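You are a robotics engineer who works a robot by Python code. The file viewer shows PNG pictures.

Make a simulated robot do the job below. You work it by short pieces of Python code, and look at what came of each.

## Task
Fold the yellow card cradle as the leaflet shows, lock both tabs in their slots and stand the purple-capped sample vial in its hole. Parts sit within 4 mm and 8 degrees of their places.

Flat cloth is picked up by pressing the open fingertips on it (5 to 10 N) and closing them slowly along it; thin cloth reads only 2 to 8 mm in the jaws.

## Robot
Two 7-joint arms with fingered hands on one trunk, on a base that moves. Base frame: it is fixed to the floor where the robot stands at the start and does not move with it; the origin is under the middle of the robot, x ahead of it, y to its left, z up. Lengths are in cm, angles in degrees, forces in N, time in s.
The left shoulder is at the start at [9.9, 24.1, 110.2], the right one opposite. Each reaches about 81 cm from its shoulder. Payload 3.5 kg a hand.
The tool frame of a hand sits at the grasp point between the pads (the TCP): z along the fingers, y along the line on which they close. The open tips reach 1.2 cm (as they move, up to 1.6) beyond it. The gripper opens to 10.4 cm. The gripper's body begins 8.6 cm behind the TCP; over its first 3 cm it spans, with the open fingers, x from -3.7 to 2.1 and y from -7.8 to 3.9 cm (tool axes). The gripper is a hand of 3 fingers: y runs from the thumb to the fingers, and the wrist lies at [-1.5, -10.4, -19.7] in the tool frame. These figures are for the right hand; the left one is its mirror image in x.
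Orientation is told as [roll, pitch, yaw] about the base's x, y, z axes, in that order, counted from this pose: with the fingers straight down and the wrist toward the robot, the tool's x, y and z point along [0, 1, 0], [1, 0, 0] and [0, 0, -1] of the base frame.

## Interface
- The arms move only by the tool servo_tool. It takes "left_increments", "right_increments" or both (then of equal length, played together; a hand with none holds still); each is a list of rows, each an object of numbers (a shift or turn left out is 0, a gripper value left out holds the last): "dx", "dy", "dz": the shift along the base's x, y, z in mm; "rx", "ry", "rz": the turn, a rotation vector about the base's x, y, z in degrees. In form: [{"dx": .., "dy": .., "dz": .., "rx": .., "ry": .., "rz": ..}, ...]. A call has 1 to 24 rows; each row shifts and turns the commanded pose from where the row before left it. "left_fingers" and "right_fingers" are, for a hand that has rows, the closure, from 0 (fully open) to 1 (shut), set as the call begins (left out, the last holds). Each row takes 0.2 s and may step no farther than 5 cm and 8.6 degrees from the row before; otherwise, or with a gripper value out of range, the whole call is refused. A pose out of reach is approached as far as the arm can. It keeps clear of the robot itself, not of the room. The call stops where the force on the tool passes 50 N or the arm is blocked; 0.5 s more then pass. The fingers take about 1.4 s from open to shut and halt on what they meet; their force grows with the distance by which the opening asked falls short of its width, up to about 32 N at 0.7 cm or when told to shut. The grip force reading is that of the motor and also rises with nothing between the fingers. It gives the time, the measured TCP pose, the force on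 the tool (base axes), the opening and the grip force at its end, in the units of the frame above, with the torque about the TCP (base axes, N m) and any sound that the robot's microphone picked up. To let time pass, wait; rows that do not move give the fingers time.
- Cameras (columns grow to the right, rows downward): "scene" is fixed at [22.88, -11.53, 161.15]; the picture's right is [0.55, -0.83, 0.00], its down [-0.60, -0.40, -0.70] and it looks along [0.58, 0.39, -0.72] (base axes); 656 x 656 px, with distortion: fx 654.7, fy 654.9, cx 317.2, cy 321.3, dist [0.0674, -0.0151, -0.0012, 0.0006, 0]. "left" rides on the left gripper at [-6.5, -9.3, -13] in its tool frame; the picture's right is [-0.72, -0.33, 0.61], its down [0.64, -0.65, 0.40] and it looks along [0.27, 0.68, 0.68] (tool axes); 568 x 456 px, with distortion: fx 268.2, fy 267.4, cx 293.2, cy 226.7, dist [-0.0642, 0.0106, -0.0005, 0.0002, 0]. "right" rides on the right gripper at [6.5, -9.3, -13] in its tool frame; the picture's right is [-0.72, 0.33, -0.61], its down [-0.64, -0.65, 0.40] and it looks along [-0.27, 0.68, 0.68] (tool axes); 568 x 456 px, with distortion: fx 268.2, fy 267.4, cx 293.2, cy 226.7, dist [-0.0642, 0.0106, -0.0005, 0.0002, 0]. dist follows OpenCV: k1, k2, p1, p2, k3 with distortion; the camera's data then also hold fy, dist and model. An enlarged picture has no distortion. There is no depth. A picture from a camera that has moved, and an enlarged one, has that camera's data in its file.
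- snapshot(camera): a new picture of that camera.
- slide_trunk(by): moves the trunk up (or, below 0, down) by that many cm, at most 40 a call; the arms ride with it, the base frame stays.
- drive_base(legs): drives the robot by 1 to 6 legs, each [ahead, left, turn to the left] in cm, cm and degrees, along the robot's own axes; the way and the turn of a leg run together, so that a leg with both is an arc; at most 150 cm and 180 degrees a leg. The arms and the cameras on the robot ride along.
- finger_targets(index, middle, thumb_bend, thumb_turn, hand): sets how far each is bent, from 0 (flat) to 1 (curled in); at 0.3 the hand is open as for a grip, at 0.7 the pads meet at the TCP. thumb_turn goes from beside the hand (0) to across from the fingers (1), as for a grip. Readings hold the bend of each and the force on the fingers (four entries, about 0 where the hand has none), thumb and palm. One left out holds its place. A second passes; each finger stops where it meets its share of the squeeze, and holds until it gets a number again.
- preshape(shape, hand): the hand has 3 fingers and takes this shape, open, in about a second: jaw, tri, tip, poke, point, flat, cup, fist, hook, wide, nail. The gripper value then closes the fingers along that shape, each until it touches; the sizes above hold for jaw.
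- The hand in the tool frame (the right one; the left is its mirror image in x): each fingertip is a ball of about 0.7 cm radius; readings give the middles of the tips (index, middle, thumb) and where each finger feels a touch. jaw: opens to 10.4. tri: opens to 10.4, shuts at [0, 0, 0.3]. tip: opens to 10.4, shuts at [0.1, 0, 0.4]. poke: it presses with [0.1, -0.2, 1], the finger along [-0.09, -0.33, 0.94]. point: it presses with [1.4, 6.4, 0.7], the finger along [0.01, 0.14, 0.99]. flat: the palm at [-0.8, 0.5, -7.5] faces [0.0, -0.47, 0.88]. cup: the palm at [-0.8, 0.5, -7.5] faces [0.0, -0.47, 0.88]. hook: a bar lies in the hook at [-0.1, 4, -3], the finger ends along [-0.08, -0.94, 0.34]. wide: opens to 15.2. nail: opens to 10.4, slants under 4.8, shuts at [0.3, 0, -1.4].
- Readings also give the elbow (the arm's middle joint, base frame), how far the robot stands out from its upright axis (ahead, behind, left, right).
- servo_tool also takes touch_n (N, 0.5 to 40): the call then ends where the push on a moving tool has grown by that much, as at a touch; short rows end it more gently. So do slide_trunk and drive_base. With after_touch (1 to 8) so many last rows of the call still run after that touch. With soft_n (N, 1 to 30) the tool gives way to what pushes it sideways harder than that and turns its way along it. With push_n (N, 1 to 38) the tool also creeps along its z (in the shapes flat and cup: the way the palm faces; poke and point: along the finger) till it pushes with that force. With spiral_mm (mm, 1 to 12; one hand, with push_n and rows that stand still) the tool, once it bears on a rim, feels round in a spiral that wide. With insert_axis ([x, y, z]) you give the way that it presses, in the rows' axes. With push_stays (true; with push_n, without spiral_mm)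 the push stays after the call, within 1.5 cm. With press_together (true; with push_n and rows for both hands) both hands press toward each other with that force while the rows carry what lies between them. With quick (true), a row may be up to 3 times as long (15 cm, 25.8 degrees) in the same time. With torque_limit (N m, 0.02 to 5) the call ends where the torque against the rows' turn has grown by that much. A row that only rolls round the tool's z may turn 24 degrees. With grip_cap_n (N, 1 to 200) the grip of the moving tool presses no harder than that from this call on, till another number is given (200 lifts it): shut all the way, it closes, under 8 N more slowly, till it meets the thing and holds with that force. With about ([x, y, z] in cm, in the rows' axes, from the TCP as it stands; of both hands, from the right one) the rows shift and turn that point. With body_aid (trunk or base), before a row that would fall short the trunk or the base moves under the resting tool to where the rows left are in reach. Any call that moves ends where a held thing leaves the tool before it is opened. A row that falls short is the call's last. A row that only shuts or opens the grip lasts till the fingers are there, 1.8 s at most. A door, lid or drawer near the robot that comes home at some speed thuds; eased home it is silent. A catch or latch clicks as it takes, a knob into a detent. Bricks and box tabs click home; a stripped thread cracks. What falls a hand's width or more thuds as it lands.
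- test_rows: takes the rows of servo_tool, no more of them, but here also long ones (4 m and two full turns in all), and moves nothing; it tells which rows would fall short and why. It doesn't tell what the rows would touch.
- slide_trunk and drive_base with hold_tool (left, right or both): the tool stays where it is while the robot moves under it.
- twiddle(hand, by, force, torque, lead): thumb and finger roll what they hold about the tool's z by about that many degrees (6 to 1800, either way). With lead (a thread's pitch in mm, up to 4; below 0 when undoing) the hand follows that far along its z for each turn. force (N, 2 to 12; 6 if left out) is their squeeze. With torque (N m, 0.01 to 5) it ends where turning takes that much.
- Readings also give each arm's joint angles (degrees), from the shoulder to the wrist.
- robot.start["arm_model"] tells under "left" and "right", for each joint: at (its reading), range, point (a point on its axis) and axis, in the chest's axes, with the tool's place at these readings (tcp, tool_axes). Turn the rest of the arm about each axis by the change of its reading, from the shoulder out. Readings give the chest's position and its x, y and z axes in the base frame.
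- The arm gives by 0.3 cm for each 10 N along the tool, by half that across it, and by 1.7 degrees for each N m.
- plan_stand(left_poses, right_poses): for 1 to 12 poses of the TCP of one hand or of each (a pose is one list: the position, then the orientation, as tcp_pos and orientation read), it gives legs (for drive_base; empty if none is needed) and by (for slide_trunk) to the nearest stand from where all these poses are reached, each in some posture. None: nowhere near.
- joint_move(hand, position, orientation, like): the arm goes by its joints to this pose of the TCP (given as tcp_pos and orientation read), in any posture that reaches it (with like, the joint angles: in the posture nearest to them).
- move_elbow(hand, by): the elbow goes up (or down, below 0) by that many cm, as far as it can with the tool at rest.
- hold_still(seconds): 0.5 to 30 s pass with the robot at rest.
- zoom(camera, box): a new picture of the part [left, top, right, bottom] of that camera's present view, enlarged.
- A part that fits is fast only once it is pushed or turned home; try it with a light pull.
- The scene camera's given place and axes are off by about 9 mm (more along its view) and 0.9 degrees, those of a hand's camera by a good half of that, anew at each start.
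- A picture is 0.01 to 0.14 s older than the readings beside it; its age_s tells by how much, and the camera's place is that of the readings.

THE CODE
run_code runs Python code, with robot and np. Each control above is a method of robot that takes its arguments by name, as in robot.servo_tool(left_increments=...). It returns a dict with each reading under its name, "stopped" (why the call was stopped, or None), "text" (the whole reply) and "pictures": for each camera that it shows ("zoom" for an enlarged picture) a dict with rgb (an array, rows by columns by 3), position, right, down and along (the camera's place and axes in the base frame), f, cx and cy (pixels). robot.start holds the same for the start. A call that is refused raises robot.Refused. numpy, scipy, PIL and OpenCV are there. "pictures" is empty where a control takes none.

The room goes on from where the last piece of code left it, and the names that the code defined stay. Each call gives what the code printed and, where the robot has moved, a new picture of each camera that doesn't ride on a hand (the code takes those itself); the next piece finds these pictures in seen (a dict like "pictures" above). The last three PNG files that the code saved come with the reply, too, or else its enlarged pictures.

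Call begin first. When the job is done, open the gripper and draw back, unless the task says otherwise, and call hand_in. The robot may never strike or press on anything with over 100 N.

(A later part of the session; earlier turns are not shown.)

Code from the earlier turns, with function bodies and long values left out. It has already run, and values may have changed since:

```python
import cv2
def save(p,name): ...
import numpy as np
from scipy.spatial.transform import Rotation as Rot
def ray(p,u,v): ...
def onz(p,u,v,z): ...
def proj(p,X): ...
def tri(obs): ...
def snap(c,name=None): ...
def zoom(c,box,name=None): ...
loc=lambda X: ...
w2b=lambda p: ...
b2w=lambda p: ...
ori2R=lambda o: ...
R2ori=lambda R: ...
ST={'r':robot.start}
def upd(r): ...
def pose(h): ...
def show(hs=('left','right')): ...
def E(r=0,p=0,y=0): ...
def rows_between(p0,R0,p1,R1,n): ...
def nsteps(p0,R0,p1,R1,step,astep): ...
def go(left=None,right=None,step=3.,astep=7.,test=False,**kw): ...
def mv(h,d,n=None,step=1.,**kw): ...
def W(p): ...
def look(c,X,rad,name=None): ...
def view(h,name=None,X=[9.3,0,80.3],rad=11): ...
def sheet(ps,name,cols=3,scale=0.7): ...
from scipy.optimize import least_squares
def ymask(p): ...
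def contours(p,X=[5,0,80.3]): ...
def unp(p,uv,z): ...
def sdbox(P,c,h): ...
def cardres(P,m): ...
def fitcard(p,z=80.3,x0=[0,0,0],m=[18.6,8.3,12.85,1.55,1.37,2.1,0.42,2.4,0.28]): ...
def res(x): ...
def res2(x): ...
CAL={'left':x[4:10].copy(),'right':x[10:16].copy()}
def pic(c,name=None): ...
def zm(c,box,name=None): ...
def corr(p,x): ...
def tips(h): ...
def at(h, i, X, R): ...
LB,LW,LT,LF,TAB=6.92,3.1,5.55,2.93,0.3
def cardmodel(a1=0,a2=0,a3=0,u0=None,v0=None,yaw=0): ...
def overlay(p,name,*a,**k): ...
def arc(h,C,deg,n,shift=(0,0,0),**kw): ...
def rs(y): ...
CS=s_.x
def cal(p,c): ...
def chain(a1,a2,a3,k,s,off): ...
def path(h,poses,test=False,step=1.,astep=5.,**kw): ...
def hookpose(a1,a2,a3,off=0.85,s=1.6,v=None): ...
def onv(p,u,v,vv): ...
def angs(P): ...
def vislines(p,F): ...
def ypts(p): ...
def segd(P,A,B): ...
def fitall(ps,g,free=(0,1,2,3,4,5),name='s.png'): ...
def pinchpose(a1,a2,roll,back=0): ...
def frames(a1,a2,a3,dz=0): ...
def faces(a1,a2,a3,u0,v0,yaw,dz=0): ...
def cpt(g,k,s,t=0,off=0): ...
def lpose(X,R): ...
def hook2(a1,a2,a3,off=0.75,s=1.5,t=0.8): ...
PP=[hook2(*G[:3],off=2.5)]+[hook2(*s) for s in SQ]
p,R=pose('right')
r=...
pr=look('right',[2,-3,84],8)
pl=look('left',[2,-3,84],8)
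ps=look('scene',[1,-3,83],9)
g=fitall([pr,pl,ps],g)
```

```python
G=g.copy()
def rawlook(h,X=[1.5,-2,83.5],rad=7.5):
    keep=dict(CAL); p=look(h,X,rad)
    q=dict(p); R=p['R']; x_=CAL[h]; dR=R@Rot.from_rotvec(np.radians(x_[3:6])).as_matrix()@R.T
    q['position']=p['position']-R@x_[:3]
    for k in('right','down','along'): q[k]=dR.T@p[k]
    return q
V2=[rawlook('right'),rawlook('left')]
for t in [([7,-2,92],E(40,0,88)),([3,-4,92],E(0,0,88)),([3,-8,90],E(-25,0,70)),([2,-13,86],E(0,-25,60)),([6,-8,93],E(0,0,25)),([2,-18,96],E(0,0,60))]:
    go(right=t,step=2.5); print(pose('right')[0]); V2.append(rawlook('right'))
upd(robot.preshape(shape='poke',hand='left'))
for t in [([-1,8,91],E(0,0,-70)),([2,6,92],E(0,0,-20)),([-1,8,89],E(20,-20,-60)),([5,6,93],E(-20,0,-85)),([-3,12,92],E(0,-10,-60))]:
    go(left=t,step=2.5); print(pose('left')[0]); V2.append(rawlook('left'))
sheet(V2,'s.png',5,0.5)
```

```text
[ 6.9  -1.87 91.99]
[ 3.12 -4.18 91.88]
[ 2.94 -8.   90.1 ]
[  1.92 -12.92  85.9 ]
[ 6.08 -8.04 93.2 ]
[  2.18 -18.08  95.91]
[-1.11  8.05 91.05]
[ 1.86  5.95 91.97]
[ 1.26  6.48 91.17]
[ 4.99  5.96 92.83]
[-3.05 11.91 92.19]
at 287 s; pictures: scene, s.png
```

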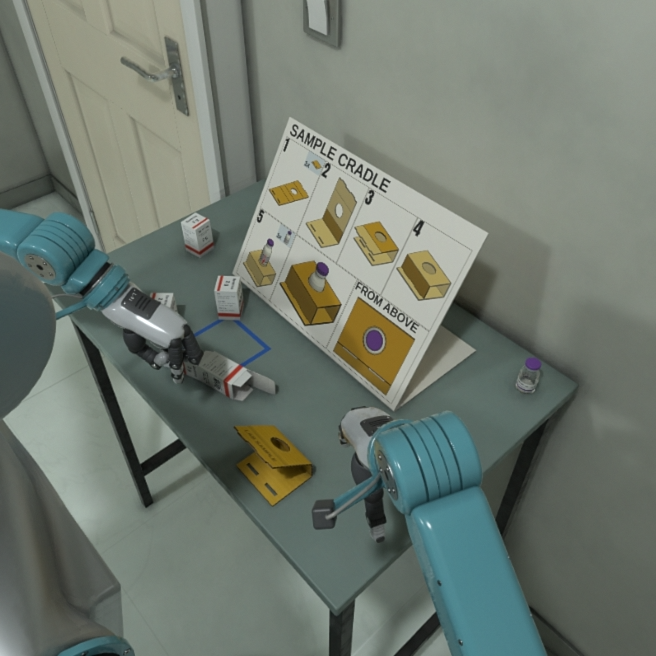

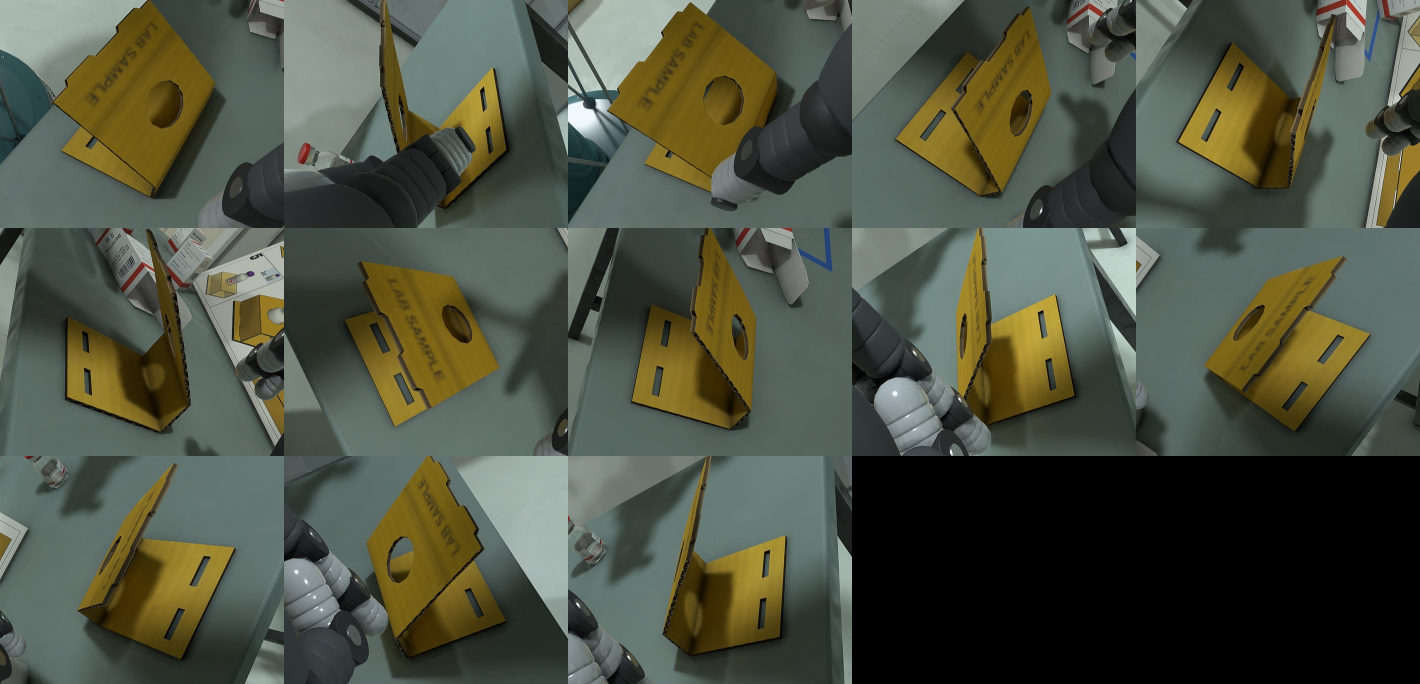

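```python
import time
for p in V2: p['yp']=ypts(p)[::2]
def pj(p,X):
    X=X-p['position']; z=X@p['along']; return np.stack([p['cx']+p['f']*(X@p['right'])/z,p['cy']+p['f']*(X@p['down'])/z],1)
def res3(y):
    h=y[:6]*[10,10,10,1,1,10]; F=faces(*h,dz=y[18]); out=[]
    for p in V2:
        q=corr(p,y[6:12] if p['hand']=='left' else y[12:18]); Ls=[pj(q,l) for l in vislines(q,F)]
        k=np.linalg.norm(q['position']-[2,-2,82])/p['f']
        out.append(k*segd(p['yp'],np.vstack([l[:-1] for l in Ls]),np.vstack([l[1:] for l in Ls])))
    return np.concatenate(out+[y[6:18]*0.02,[y[18]*0.02]])
t0=time.time(); y=np.concatenate([G/[10,10,10,1,1,10],CAL['left'],CAL['right'],[0]])
for fs in (0.15,0.06): s3=least_squares(res3,y,loss='cauchy',f_scale=fs,max_nfev=20); y=s3.x
print(y[:6]*[10,10,10,1,1,10],y[6:12],y[12:18],y[18],np.median(np.abs(s3.fun)),time.time()-t0); print(CAL)
F=faces(*(y[:6]*[10,10,10,1,1,10]),dz=y[18]); ims=[]
for p in V2:
    q=corr(p,y[6:12] if p['hand']=='left' else y[12:18]); im=p['rgb'].copy()
    for l in vislines(q,F): cv2.polylines(im,[(pj(q,l)*16).round().astype(np.int32)],False,(255,0,0),1,cv2.LINE_AA,4)
    ims.append(im)
sheet(ims,'s.png',5,0.55)
```

```text
[90.83 46.54  3.15 -2.31 -1.96 -2.14] [ 0.03  0.52  1.26 -0.13  0.09 -0.22] [ 0.17  0.15  0.71 -0.11  0.01 -0.35] -0.08243967335500299 0.04116373106909478 5.523030042648315
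{'left': array([ 0.24,  0.78,  1.09,  0.32, -0.13, -0.17]), 'right': array([ 0.36,  0.41,  0.69,  0.02, -0.16, -0.11])}
at 287 s; pictures: s.png
```

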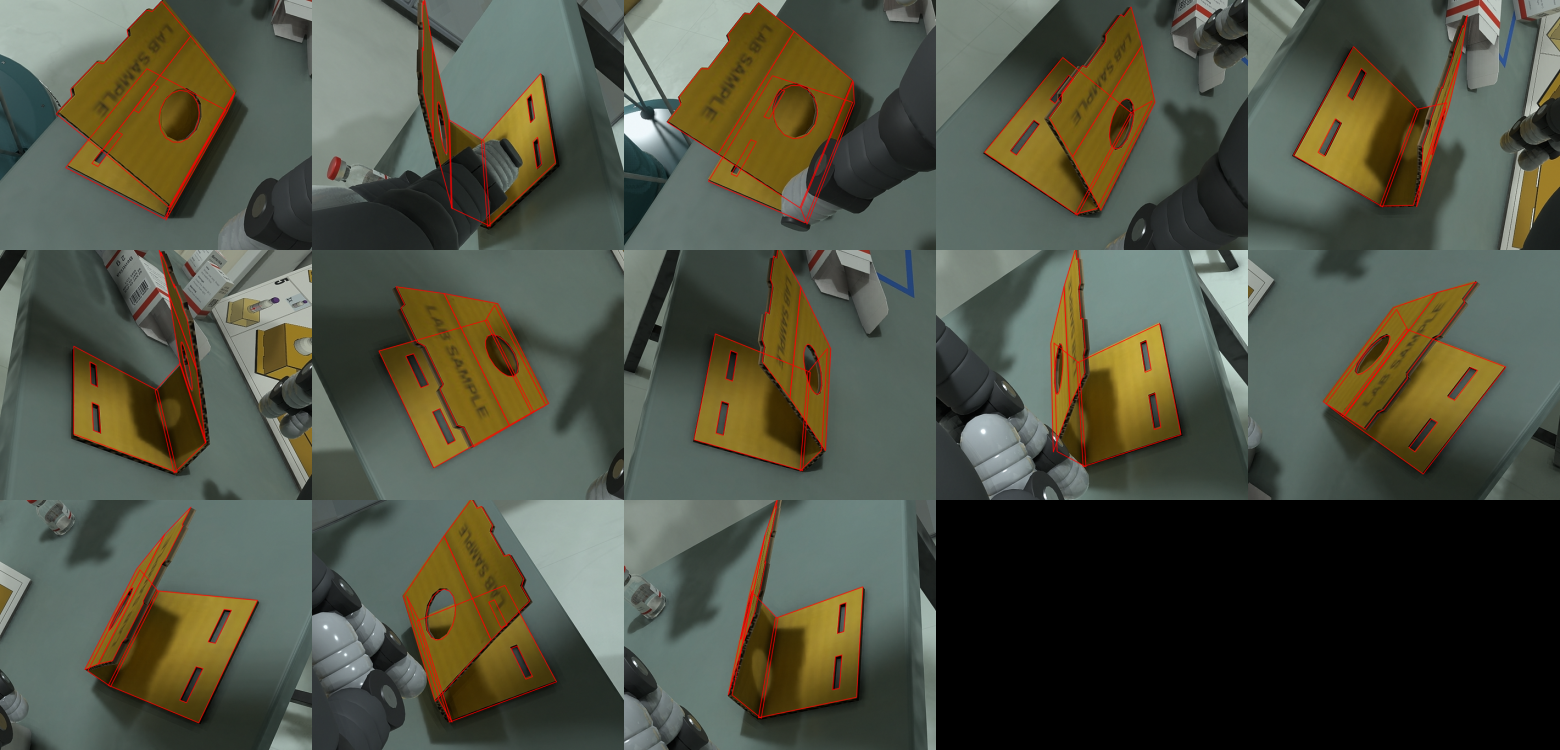

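```python
CAL={'left':y[6:12].copy(),'right':y[12:18].copy()}; ZT=80.18; G=y[:6]*[10,10,10,1,1,10]
ps=look('scene',[1,-2,83],8); P_=ypts(ps); F=faces(*G)
def rs2(z):
    q=corr(ps,np.r_[z,0,0,0]); Ls=[pj(q,l) for l in vislines(q,F)]
    return np.r_[segd(P_,np.vstack([l[:-1] for l in Ls]),np.vstack([l[1:] for l in Ls]))*90/ps['f'],z*0.3]
z_=least_squares(rs2,np.zeros(3),loss='cauchy',f_scale=0.08).x; CS[:3]+=z_; print(z_)
go(left=([-6,17,90],E(0,-10,-60)),step=2.5)
def jawpose(g,back=0,d=4.1,zz=0.25):
    R=E(180-g[0]-g[1],0,90+g[5]); X=cpt(g,2,d,0)
    return (X-R[:,2]*(zz+back),R)
go(right=([5,-6,94],E(15,0,85)),step=2.5); go(right=jawpose(G,4),step=2); go(right=jawpose(G,1.8),step=1); go(right=jawpose(G,0),step=0.5); go(right=jawpose(G,0),step=0.5); show(['right']); print(jawpose(G)[0])
a=look('right',cpt(G,2,4,0),6.5); b=look('left',cpt(G,2,4,2),5); c=look('scene',cpt(G,2,4,0),8); sheet([a,b,c],'s.png',3,0.8)
```

```text
[ 0.03  0.09 -0.37]
right p [ 1.69 -2.1  86.13] ori [42.8   0.   88.13] F [0.02 0.32 0.1 ] w 10.19 ff [0.0, 0.0, 0.0, 0.1, 0.1, 0.1] q [67.6, 7.2, -53.1, 64.0, 100.0, -94.0, -24.9]
   tips [array([ 1.24,  3.7 , 86.3 ]), array([ 2.35,  3.71, 85.05]), array([ 1.37, -8.11, 85.91])]
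[ 1.72 -2.11 86.11]
at 294 s; pictures: scene, s.png
```

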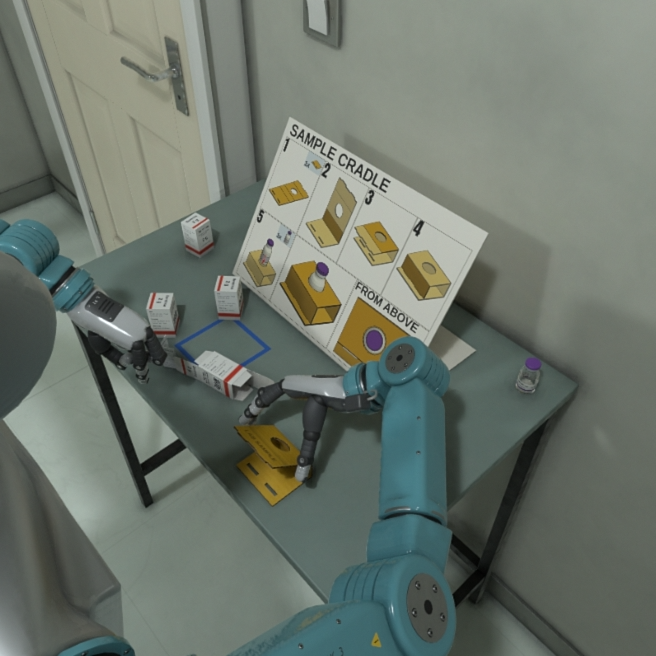

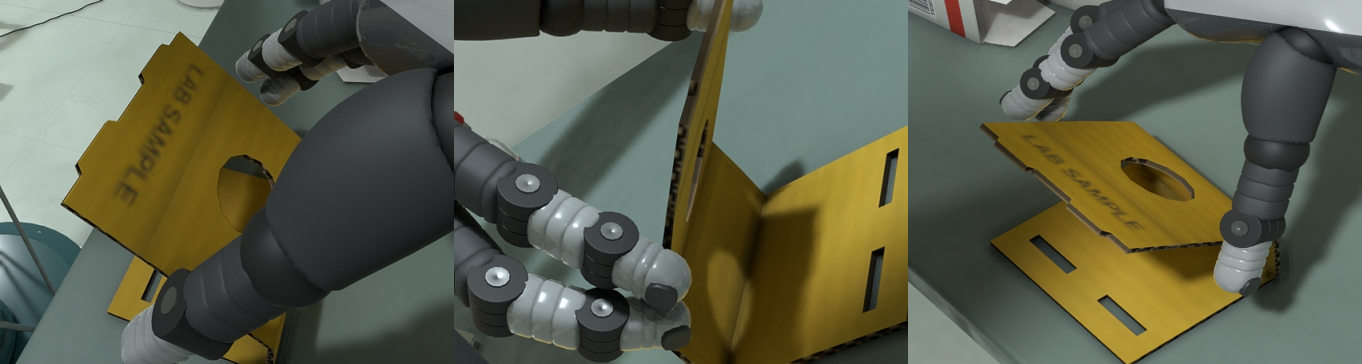

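```python
p,R=pose('right'); mv('right',R[:,2]*0.15,n=2)
r=mv('right',[0,0,0],n=3,right_fingers=0.12)
r=mv('right',[0,0,0],n=6,right_fingers=1.0,grip_cap_n=20); r=upd(robot.hold_still(seconds=1.0)); show(['right']); print(r.get('right_touch'),r['right_fingertips'],r['right_grip_force'])
a=look('right',cpt(G,2,4,0),6.5); b=look('left',cpt(G,2,4,0),6); c=look('scene',cpt(G,2,4,0),8); g=fitall([a,b,c],G)
```

```text
right p [ 1.6  -2.03 85.89] ori [42.5   0.3  88.03] F [0.02 0.32 0.5 ] w 6.72 ff [17.0, 3.5, 0.0, 0.1, 20.8, 0.0] q [67.3, 7.5, -53.3, 64.9, 99.6, -93.7, -24.4]
   tips [array([ 1.15,  2.62, 86.04]), array([ 2.34,  1.82, 84.93]), array([ 1.22, -6.22, 85.62])]
[[0.73, 4.48, -0.88], [-1.04, 4.52, -0.98], [-0.06, -3.93, -0.37]] [[0.57, 4.63, 0.28], [-1.08, 3.88, 0.28], [-0.03, -4.2, 0.37]] 20.0
fit a1,a2,a3,u0,v0,yaw [91.83 50.3  -0.15 -1.38 -1.03 -6.15]
at 298 s; pictures: scene, s.png
```

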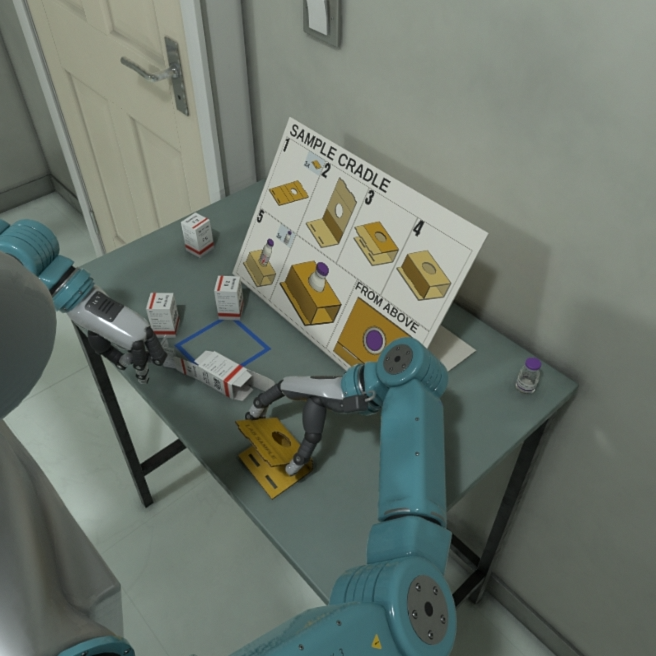

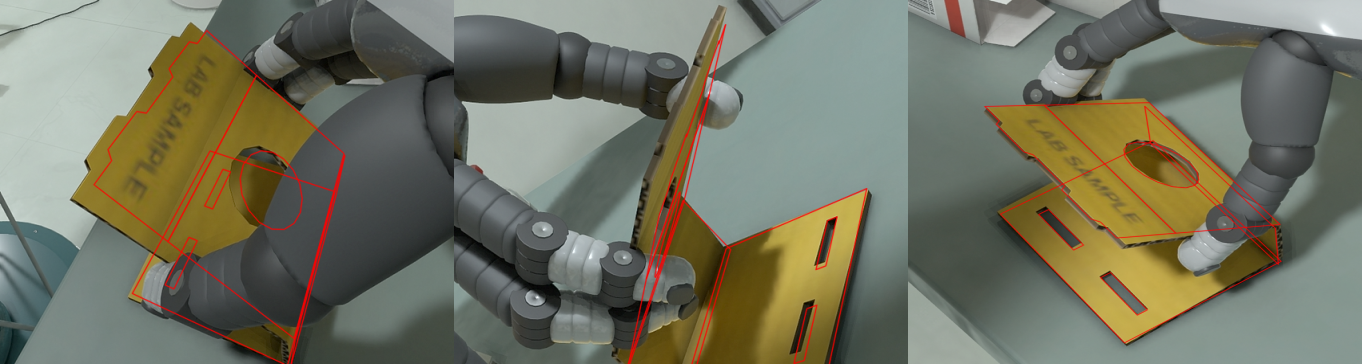

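```python
def faces6(h):  # h: a1,a2,a3, hole centre xyz, top-panel pitch(dir-180), roll, yaw
    F=faces(h[0],h[1],h[2],0,0,0); o,d,n,_=frames(*h[:3])[2]; c=o+d*2.8
    Rm=(Rot.from_euler('z',h[8],degrees=True)*Rot.from_euler('x',h[7],degrees=True)*Rot.from_euler('y',-(180+h[6]-h[0]-h[1]),degrees=True)).as_matrix()
    T=lambda X:(X-c)@Rm.T+h[3:6]
    return [(Rm@n_,T(o_),[T(l) for l in Ls]) for n_,o_,Ls in F],T
def cp6(h,k,s,t=0,off=0):
    o,d,n,_=frames(*h[:3])[k]; return faces6(h)[1](o+d*s-n*off+[0,t,0])
def g2h(g): return np.r_[g[:3],cpt(g,2,2.8),g[0]+g[1]-180,0,g[5]]
def fit6(ps,h,free=range(9),name='s.png',fss=(0.3,0.12,0.05)):
    h=np.array(h,float); free=list(free); PT=[ypts(p) for p in ps]; sc=np.array([10,10,10,1,1,1,10,10,10.])[free]
    def f(y):
        hh=h.copy(); hh[free]=y*sc; F=faces6(hh)[0]; out=[]
        for p,P in zip(ps,PT):
            Ls=[pj(p,l) for l in vislines(p,F)]; k=np.linalg.norm(p['position']-hh[3:6])/p['f']
            out.append(k*segd(P,np.vstack([l[:-1] for l in Ls]),np.vstack([l[1:] for l in Ls]))*(0.6 if p['hand']=='scene' else 1))
        return np.concatenate(out)
    y=h[free]/sc
    for fs in fss: y=least_squares(f,y,loss='cauchy',f_scale=fs,max_nfev=30).x
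    h[free]=y*sc; ims=[]; F=faces6(h)[0]
    for p in ps:
        im=np.clip(255*(p['rgb']/255.)**0.75,0,255).astype(np.uint8)
        for l in vislines(p,F): cv2.polylines(im,[(pj(p,l)*16).round().astype(np.int32)],False,(255,0,0),1,cv2.LINE_AA,4)
        ims.append(im)
    sheet(ims,name,len(ims),1.0 if len(ims)<3 else 0.8)
    print('a',h[:3],'hole',h[3:6],'pitch,roll,yaw',h[6:]); print(' foot L,R',cp6(h,0,LB,4.16,0.13),cp6(h,0,LB,-4.16,0.13),'front L,R',cp6(h,0,0,4.16,0.13),cp6(h,0,0,-4.16,0.13))
    return h
h0=g2h(G); h0[3:6]+=pose('right')[1][:,2]*-0.9+[0,0.4,0]
Hh=fit6([a,b,c],h0)
look('left',cp6(Hh,2,4,4),3,'z1.png'); look('right',cp6(Hh,2,4,-4),3,'z2.png');
```

```text
a [90.81 46.4   2.64] hole [ 2.95 -1.88 85.47] pitch,roll,yaw [-38.52   4.27  -4.74]
 foot L,R [ 5.79  2.42 80.83] [ 5.11 -5.85 80.21] front L,R [-1.08  3.02 80.32] [-1.77 -5.24 79.7 ]
at 298 s; pictures: s.png, z1.png, z2.png
```

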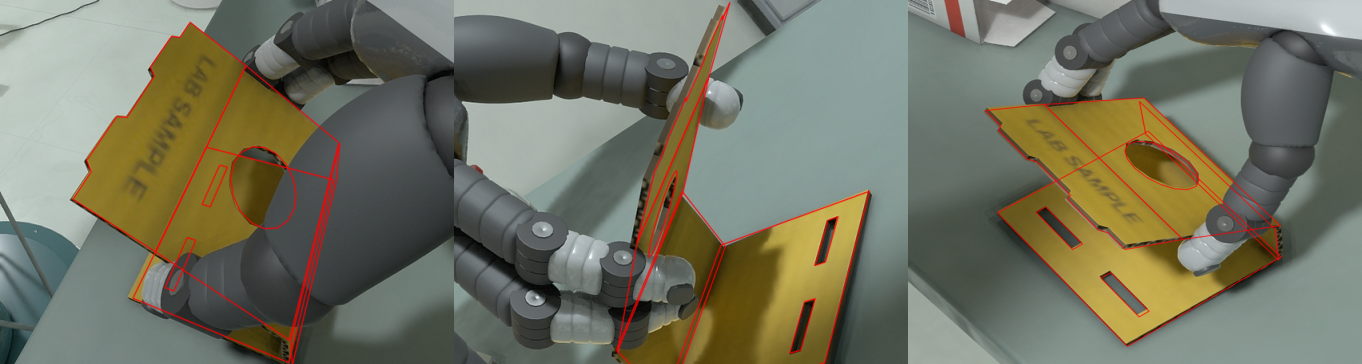

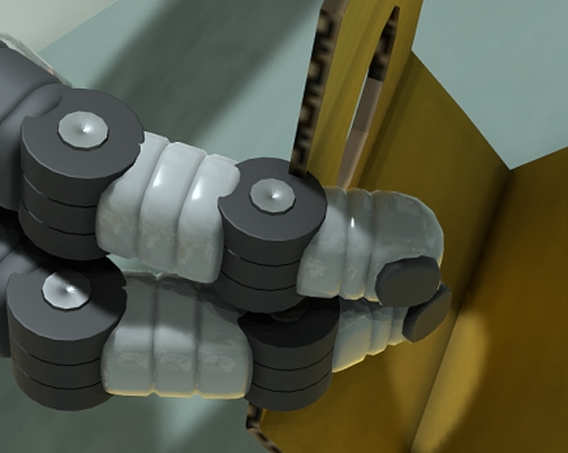

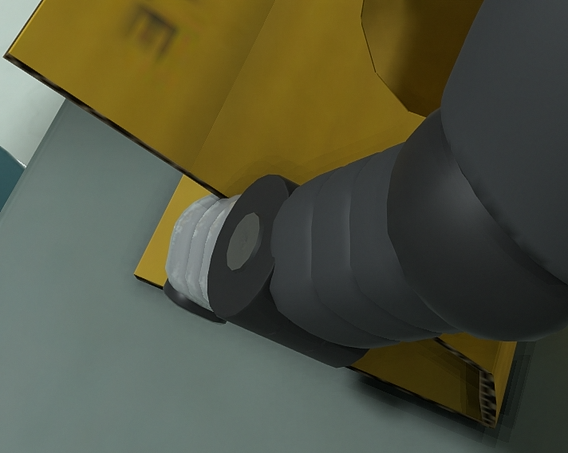

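```python
def cardR(h): return (Rot.from_euler('z',h[8],degrees=True)*Rot.from_euler('x',h[7],degrees=True)*Rot.from_euler('y',-h[6],degrees=True)).as_matrix()
def setrel(h):
    global REL
    p,R=pose('right'); REL=(R.T@(h[3:6]-p),R.T@cardR(h))
def handfor(h):
    R=cardR(h)@REL[1].T; return (np.array(h[3:6])-R@REL[0],R)
def cardnow(a):
    p,R=pose('right'); e=Rot.from_matrix(R@REL[1]).as_euler('yxz',degrees=True); return np.r_[a,p+R@REL[0],-e[0],e[1],e[2]]
setrel(Hh); print(REL[0],cardnow(Hh[:3]))
def byfoot(th1,pitch,uf=5.0,vf=-2,dz=0):
    a2=180+pitch-th1; t=np.radians(th1); dd=np.radians(180+pitch)
    X=[uf+LW*np.cos(t)+2.8*np.cos(dd),vf,ZT-0.13+dz+LW*np.sin(t)+2.8*np.sin(dd)]
    return np.r_[91,a2,2,X,pitch,0,0]
PP=[handfor(byfoot(th,-44)) for th in (89,75,60,45,30)]
print(R2ori(PP[0][1]),path('right',PP,test=True))
go(right=handfor(byfoot(89,-44,dz=0.6)),step=0.3,astep=2); show(['right'])
r=mv('right',[0,0,-1.0],n=10,touch_n=2.5); show(['right']); print(r.get('right_touch'))
def views(X=None,rad=6.5):
    X=cardnow([90,90,0])[3:6]+[-1,0,-1] if X is None else X
    return [look('right',X,rad),look('left',X,rad),look('scene',X,rad+1.5)]
Hh=fit6(views(),cardnow(Hh[:3]))
```

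```text
[-1.28  0.2  -0.6 ] [ 90.81  46.4    2.64   2.95  -1.88  85.47 -38.52   4.27  -4.74]
[48.2   4.28 93.2 ] every row is in reach
right fingertips at the last pose, as now bent (base frame): [[64.4, 25.2, 84.1], [65.4, 24.2, 82.9], [63.0, 16.5, 84.3]]
right p [ 1.64 -2.36 86.31] ori [48.1   4.2  93.03] F [-0.    0.41 -0.3 ] w 6.82 ff [16.6, 3.0, 0.1, 0.0, 19.9, 0.0] q [71.7, 1.5, -55.2, 51.4, 101.2, -101.3, -27.8]
   tips [array([ 0.69,  2.16, 86.23]), array([ 1.95,  1.46, 85.04]), array([ 1.7 , -6.65, 86.39])]
right p [ 1.73 -2.3  85.42] ori [48.1   4.1  92.93] F [-0.07 -0.53  2.  ] w 6.78 ff [16.8, 2.5, 0.1, 0.0, 19.7, 0.1] q [71.5, 0.8, -55.4, 49.4, 100.6, -101.0, -29.6]
   tips [array([ 0.79,  2.23, 85.34]), array([ 1.96,  1.37, 84.04]), array([ 1.78, -6.59, 85.49])]
[[0.68, 4.58, -0.81], [-1.07, 4.46, -1.04], [0.1, -3.85, -0.24]]
a [90.83 49.22 -0.74] hole [ 3.05 -2.05 84.93] pitch,roll,yaw [-38.34   0.64  -0.72]
 foot L,R [ 5.44  2.13 80.01] [ 5.33 -6.19 79.92] front L,R [-1.48  2.22 79.82] [-1.58 -6.1  79.73]
at 302 s; pictures: scene, s.png
```

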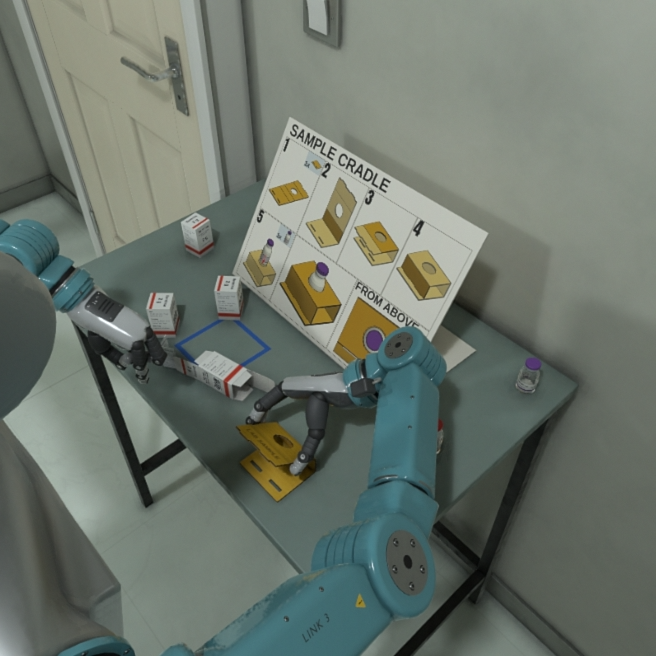

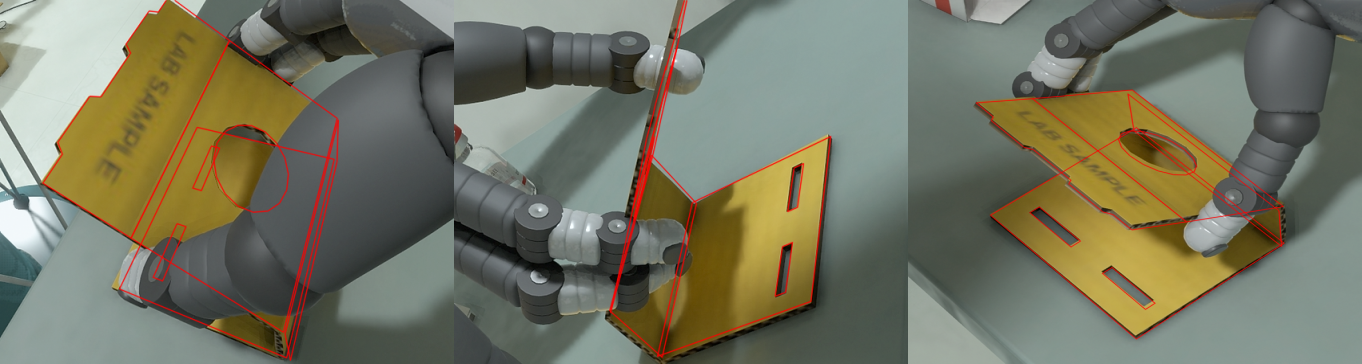

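```python
setrel(Hh)
def byfoot(th1,pitch,uf=5.38,vf=-2.05,dz=0,a1=None,a3=1):
    a2=180+pitch-th1; t=np.radians(th1); dd=np.radians(180+pitch)
    X=[uf+LW*np.cos(t)+2.8*np.cos(dd),vf,ZT-0.13+dz+LW*np.sin(t)+2.8*np.sin(dd)]
    return np.r_[max(th1,91) if a1 is None else a1,a2,a3,X,pitch,0,0]
PP=[handfor(byfoot(*s)) for s in [(95,-30),(99,-20),(102,-10),(104,-3)]]
path('right',PP,step=0.3,astep=3); r=upd(robot.hold_still(seconds=0.8)); show(['right']); print(r.get('right_touch'))
Hh=fit6(views(),cardnow([104,73,1]))
```

```text
right p [ 0.47 -2.23 82.79] ori [12.6   6.1  90.13] F [0.17 0.15 0.  ] w 6.69 ff [17.6, 3.0, 0.0, 0.1, 20.5, 0.0] q [65.9, 16.1, -62.3, 94.7, 78.4, -81.7, -18.8]
   tips [array([-0.26,  2.28, 82.1 ]), array([ 1.43,  1.58, 81.69]), array([ 0.44, -6.31, 82.91])]
[[0.64, 4.52, -1.12], [-1.14, 4.58, -1.14], [0.08, -3.78, -0.26]]
a [115.64  58.52   0.47] hole [ 1.83 -1.84 83.12] pitch,roll,yaw [-3.86 -0.96 -0.13]
 foot L,R [ 6.07  2.25 79.98] [ 6.06 -6.07 80.12] front L,R [-0.84  2.27 79.74] [-0.86 -6.05 79.88]
at 306 s; pictures: scene, s.png
```

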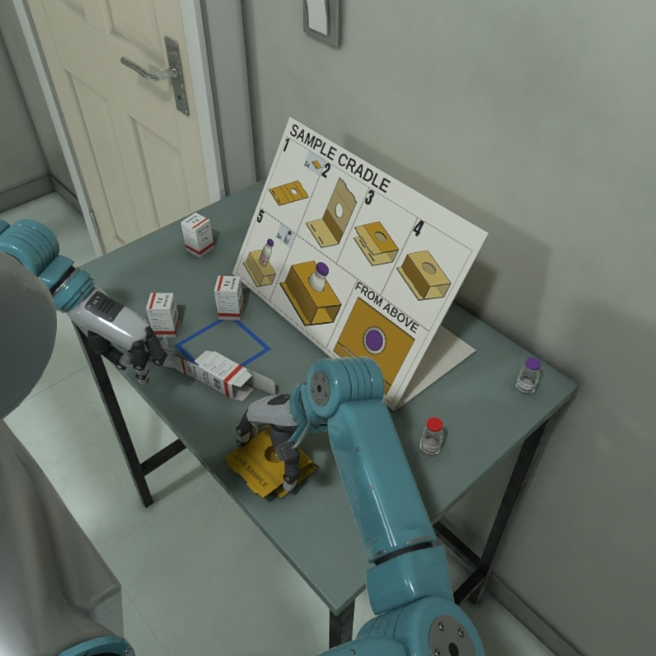

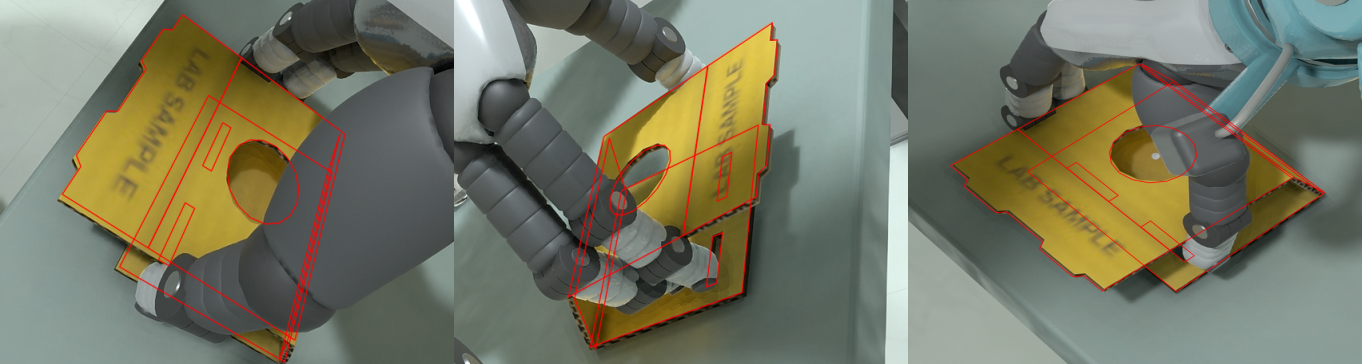

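```python
setrel(Hh)
RS=E(-30,0,-90); print(ST['r']['left_fingertips'])
WP=[([2,16,96],E(-10,0,-75)),at('left',0,[11,4,92],RS),at('left',0,[10,-1.8,87],RS),at('left',0,[7.6,-1.8,81.6],RS)]
print(path('left',WP+[at('left',0,[4.9,-1.8,80.85],RS)],test=True))
path('left',WP[:3],step=2,astep=6); show(['left'])
path('left',WP[3:],step=0.8,touch_n=4); show()
sheet(views([5,-2,83],7),'s.png',3,0.8)
```

```text
[[-0.26, 0.09, 0.25], [0.93, -0.25, -4.63], [-0.56, -0.27, -4.12]]
every row is in reach
left fingertips at the last pose, as now bent (base frame): [[64.6, 21.0, 80.8], [68.0, 20.5, 84.6], [66.5, 20.9, 84.8]]
left p [ 9.96 -2.   87.16] ori [-30.1   -0.2  -90.17] F [ 0.05 -0.19 -0.6 ] w 0.0 ff [0.0, 0.0, 0.1, 0.0, 0.0, 0.0] q [80.8, 8.9, -62.2, 48.0, 105.3, -92.5, -44.1]
   tips [array([ 9.61, -2.09, 87.07]), array([13.09, -1.75, 90.7 ]), array([11.54, -1.72, 91.  ])]
left p [ 8.17 -1.53 81.69] ori [-29.7    0.3  -90.07] F [ 0.29 -0.34 -0.4 ] w 0.0 ff [0.1, 0.0, 0.0, 0.0, 0.1, 0.1] q [75.4, 11.7, -65.3, 52.7, 104.6, -87.2, -45.8]
   tips [array([ 7.82, -1.61, 81.6 ]), array([11.27, -1.3 , 85.25]), array([ 9.73, -1.28, 85.55])]
right p [ 0.43 -2.29 82.75] ori [12.6   6.1  90.13] F [ 0.46 -0.19  0.1 ] w 6.06 ff [20.7, 6.3, 0.0, 0.1, 27.2, 0.0] q [65.9, 16.1, -62.3, 94.7, 78.4, -81.7, -18.8]
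   tips [array([-0.15,  1.89, 82.17]), array([ 1.38,  1.33, 81.71]), array([ 0.39, -6.03, 82.94])]
at 312 s; pictures: scene, s.png
```

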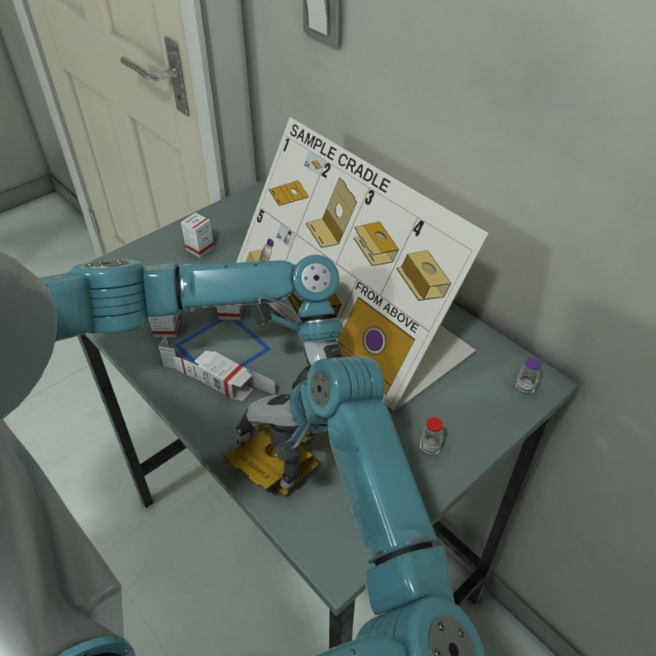

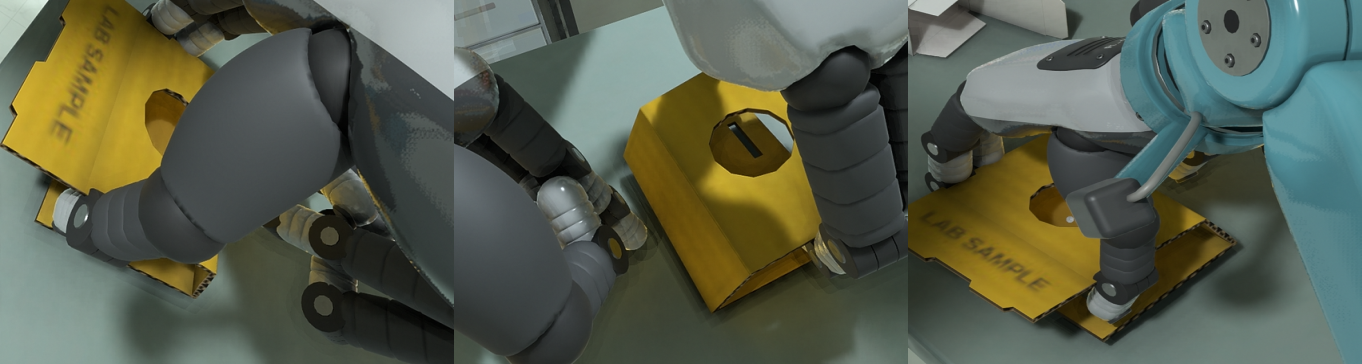

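```python
go(left=at('left',0,[7.3,-1.9,80.85],RS),step=0.25,touch_n=3); show(['left'])
for k in range(2):
    r=mv('left',[-0.75,0,0],n=6,touch_n=8); r=upd(robot.hold_still(seconds=0.6)); show(); print(r.get('left_touch'),r.get('right_touch'))
Hh=fit6(views([3,-2,82],6.5),cardnow([92,85,1]))
```

```text
left p [ 7.74 -1.78 80.94] ori [-30.1   -0.4  -89.67] F [-0.29 -0.49  0.9 ] w 0.0 ff [1.0, 0.0, 0.0, 0.0, 0.1, 0.1] q [74.0, 12.1, -65.2, 53.8, 104.4, -86.1, -45.4]
   tips [array([ 7.44, -1.87, 80.74]), array([10.87, -1.49, 84.48]), array([ 9.32, -1.48, 84.78])]
left p [ 6.99 -1.79 81.03] ori [-30.1   -0.3  -89.67] F [2.15 0.87 1.2 ] w 0.0 ff [3.2, 0.1, 0.1, 0.0, 0.0, 0.1] q [73.1, 13.6, -65.1, 57.7, 104.1, -85.4, -43.5]
   tips [array([ 6.69, -1.88, 80.83]), array([10.11, -1.51, 84.57]), array([ 8.57, -1.49, 84.87])]
right p [ 0.41 -2.29 82.76] ori [12.6   6.1  90.13] F [-1.13 -0.81 -0.2 ] w 5.97 ff [20.4, 6.1, 0.0, 0.0, 27.0, 0.1] q [65.9, 16.1, -62.3, 94.8, 78.4, -81.7, -18.7]
   tips [array([-0.3 ,  1.86, 82.26]), array([ 1.43,  1.31, 81.86]), array([ 0.24, -5.98, 82.95])]
[[-0.14, 0.26, 0.82], None, None] [[0.64, 4.4, -1.52], [-1.09, 4.52, -1.35], [0.05, -3.93, -1.88]]
left p [ 6.21 -1.74 81.07] ori [-30.    -0.3  -89.77] F [2.46 1.67 2.2 ] w 0.0 ff [4.9, 0.1, 0.1, 0.0, 0.0, 0.0] q [72.2, 14.9, -65.1, 60.9, 103.9, -84.7, -41.9]
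   tips [array([ 5.91, -1.82, 80.89]), array([ 9.33, -1.46, 84.61]), array([ 7.78, -1.44, 84.92])]
right p [ 0.4  -2.3  82.77] ori [12.6   6.1  90.03] F [-1.56 -1.54  0.9 ] w 5.94 ff [19.5, 6.3, 0.1, 0.0, 27.1, 0.0] q [65.9, 16.1, -62.3, 94.9, 78.3, -81.7, -18.6]
   tips [array([-0.3 ,  1.85, 82.27]), array([ 1.34,  1.28, 81.89]), array([ 0.35, -5.96, 82.94])]
[[-0.05, 0.2, 0.83], None, None] [[0.67, 4.39, -1.49], [-0.99, 4.55, -1.44], [0.04, -4.0, -1.85]]
a [92.5  79.22 -5.44] hole [ 1.99 -1.87 83.92] pitch,roll,yaw [-5.12 -6.18  5.14]
 foot L,R [ 4.74  2.16 80.03] [ 5.48 -6.08 80.92] front L,R [-2.14  1.5  79.65] [-1.4  -6.74 80.54]
at 318 s; pictures: scene, s.png
```

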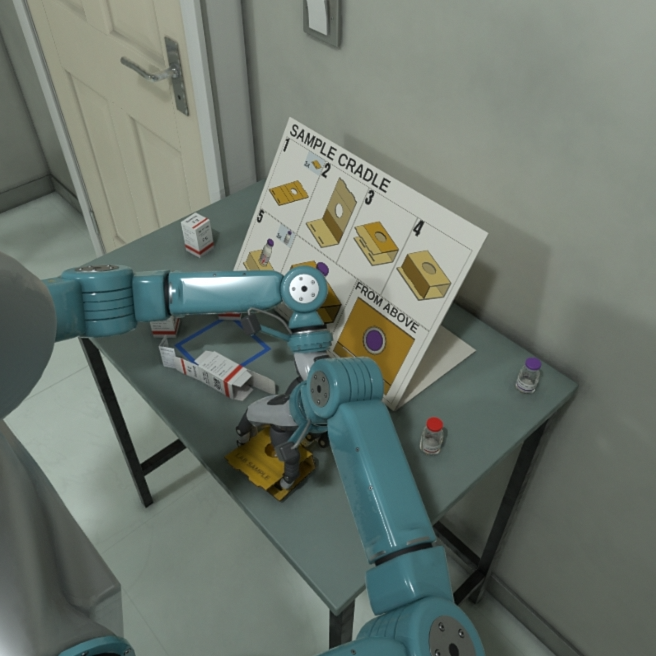

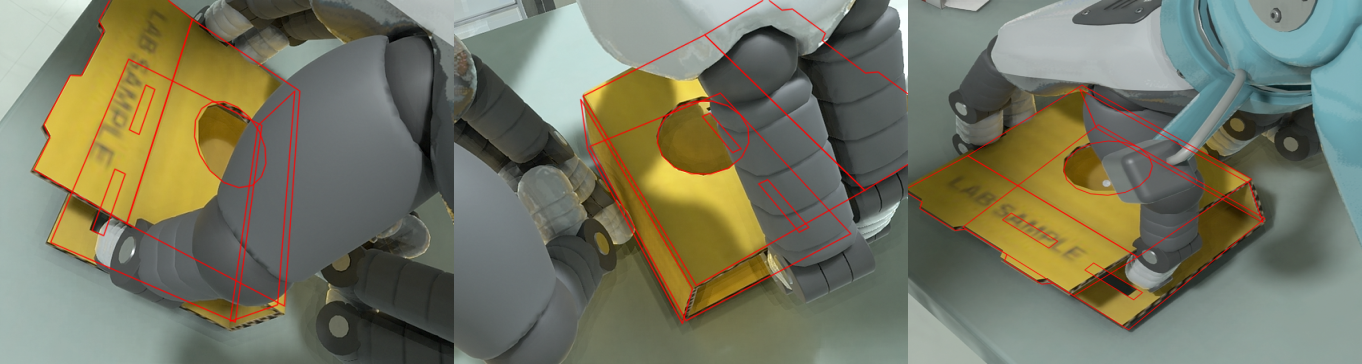

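```python
vs=views([2,-2,82],7); Hh=fit6(vs,Hh,fss=(0.15,0.06))
save(vs[0],'z1.png'); look('scene',[2,-5,82],5,'z2.png'); print(ST['r']['right_grip_force'],ST['r']['right_bend'])
```

```text
a [92.9  79.59 -3.8 ] hole [ 2.01 -1.79 83.88] pitch,roll,yaw [-5.69 -7.3   4.7 ]
 foot L,R [ 4.74  2.13 79.88] [ 5.42 -6.1  80.94] front L,R [-2.15  1.53 79.66] [-1.47 -6.69 80.72]
19.9 [0.43, 0.48, 0.5, 1.0]
at 318 s; pictures: s.png, z1.png, z2.png
```

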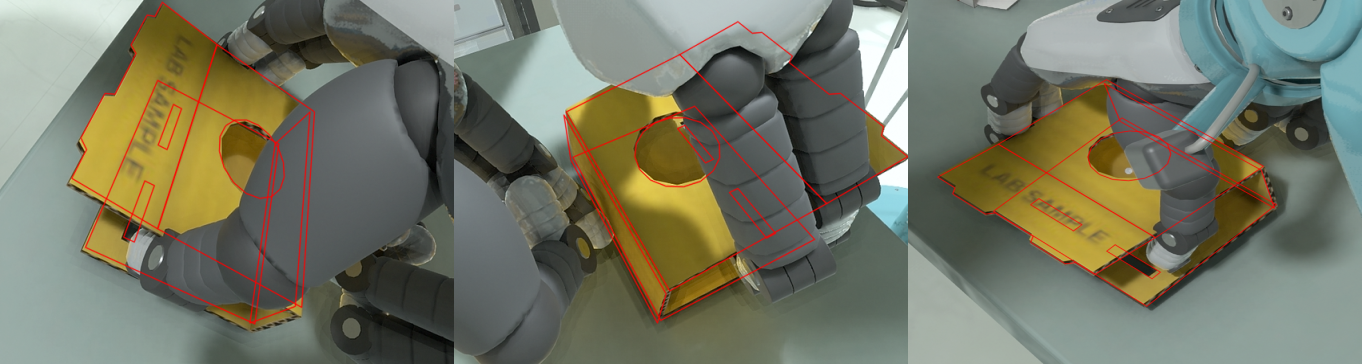

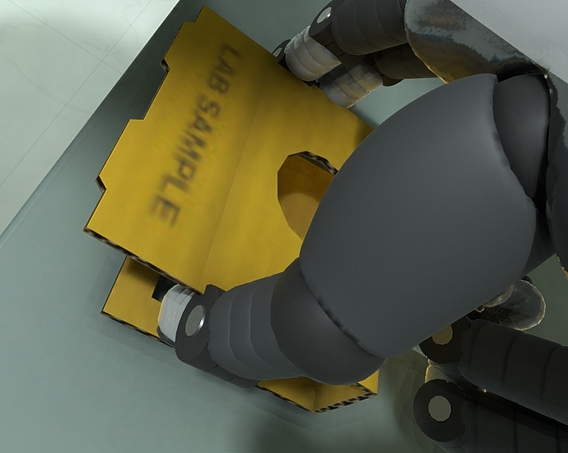

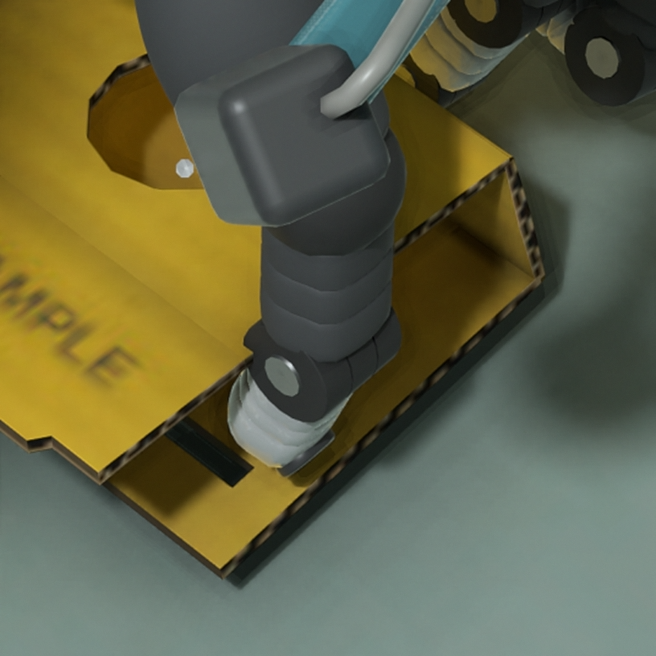

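```python
setrel(Hh); hd=Hh.copy(); hd[3:6]=[2.0,-1.95,83.35]; hd[6:]=[-3,0,0]
go(right=handfor(hd),step=0.15,astep=1.5); r=upd(robot.hold_still(seconds=0.6)); show()
mv('left',[0,0,0.15],n=1)
r=mv('left',[-0.7,0,0],n=6,touch_n=8); r=upd(robot.hold_still(seconds=0.6)); show(); print(r.get('left_touch'),r.get('right_touch'))
Hh=fit6(views([2,-2,82],7),cardnow([85,93,0]))
```

```text
left p [ 6.23 -1.67 80.99] ori [-30.    -0.2  -89.77] F [0.85 0.32 0.3 ] w 0.0 ff [1.1, 0.0, 0.0, 0.0, 0.0, 0.0] q [72.2, 14.9, -65.1, 60.9, 103.9, -84.6, -41.9]
   tips [array([ 5.93, -1.06, 81.14]), array([ 9.35, -1.39, 84.53]), array([ 7.81, -1.38, 84.84])]
right p [ 0.38 -2.18 81.95] ori [10.5  -1.7  85.73] F [-0.47  0.6   0.8 ] w 5.95 ff [20.8, 6.3, 0.0, 0.1, 26.9, 0.1] q [60.2, 20.7, -59.5, 100.3, 76.0, -73.8, -18.9]
   tips [array([ 0.  ,  2.04, 81.99]), array([ 1.61,  1.41, 81.6 ]), array([ 0.06, -5.81, 81.62])]
left p [ 5.46 -1.72 81.04] ori [-30.    -0.2  -89.77] F [ 2.73  0.61 -0.6 ] w 0.0 ff [2.8, 0.0, 0.0, 0.0, 0.0, 0.0] q [71.5, 16.0, -65.0, 63.7, 103.7, -84.2, -40.3]
   tips [array([ 5.2 , -1.26, 81.19]), array([ 8.58, -1.44, 84.58]), array([ 7.03, -1.43, 84.89])]
right p [ 0.36 -2.19 81.95] ori [10.5  -1.6  85.73] F [-3.95 -0.31  0.4 ] w 6.0 ff [20.3, 6.2, 0.0, 0.0, 26.6, 0.0] q [60.2, 20.7, -59.6, 100.4, 76.0, -73.9, -18.8]
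   tips [array([-0.02,  2.03, 81.98]), array([ 1.59,  1.4 , 81.59]), array([-0.1 , -5.93, 81.73])]
[[-0.76, -0.53, 0.44], None, None] [[0.72, 4.43, -1.5], [-1.09, 4.46, -1.47], [0.11, -4.0, -1.83]]
a [86.5  94.84 -0.66] hole [ 1.91 -2.06 83.28] pitch,roll,yaw [-5.52  0.65 -1.01]
 foot L,R [ 4.2   2.1  79.88] [ 4.05 -6.21 79.79] front L,R [-2.67  2.22 80.71] [-2.82 -6.1  80.61]
at 323 s; pictures: scene, s.png
```

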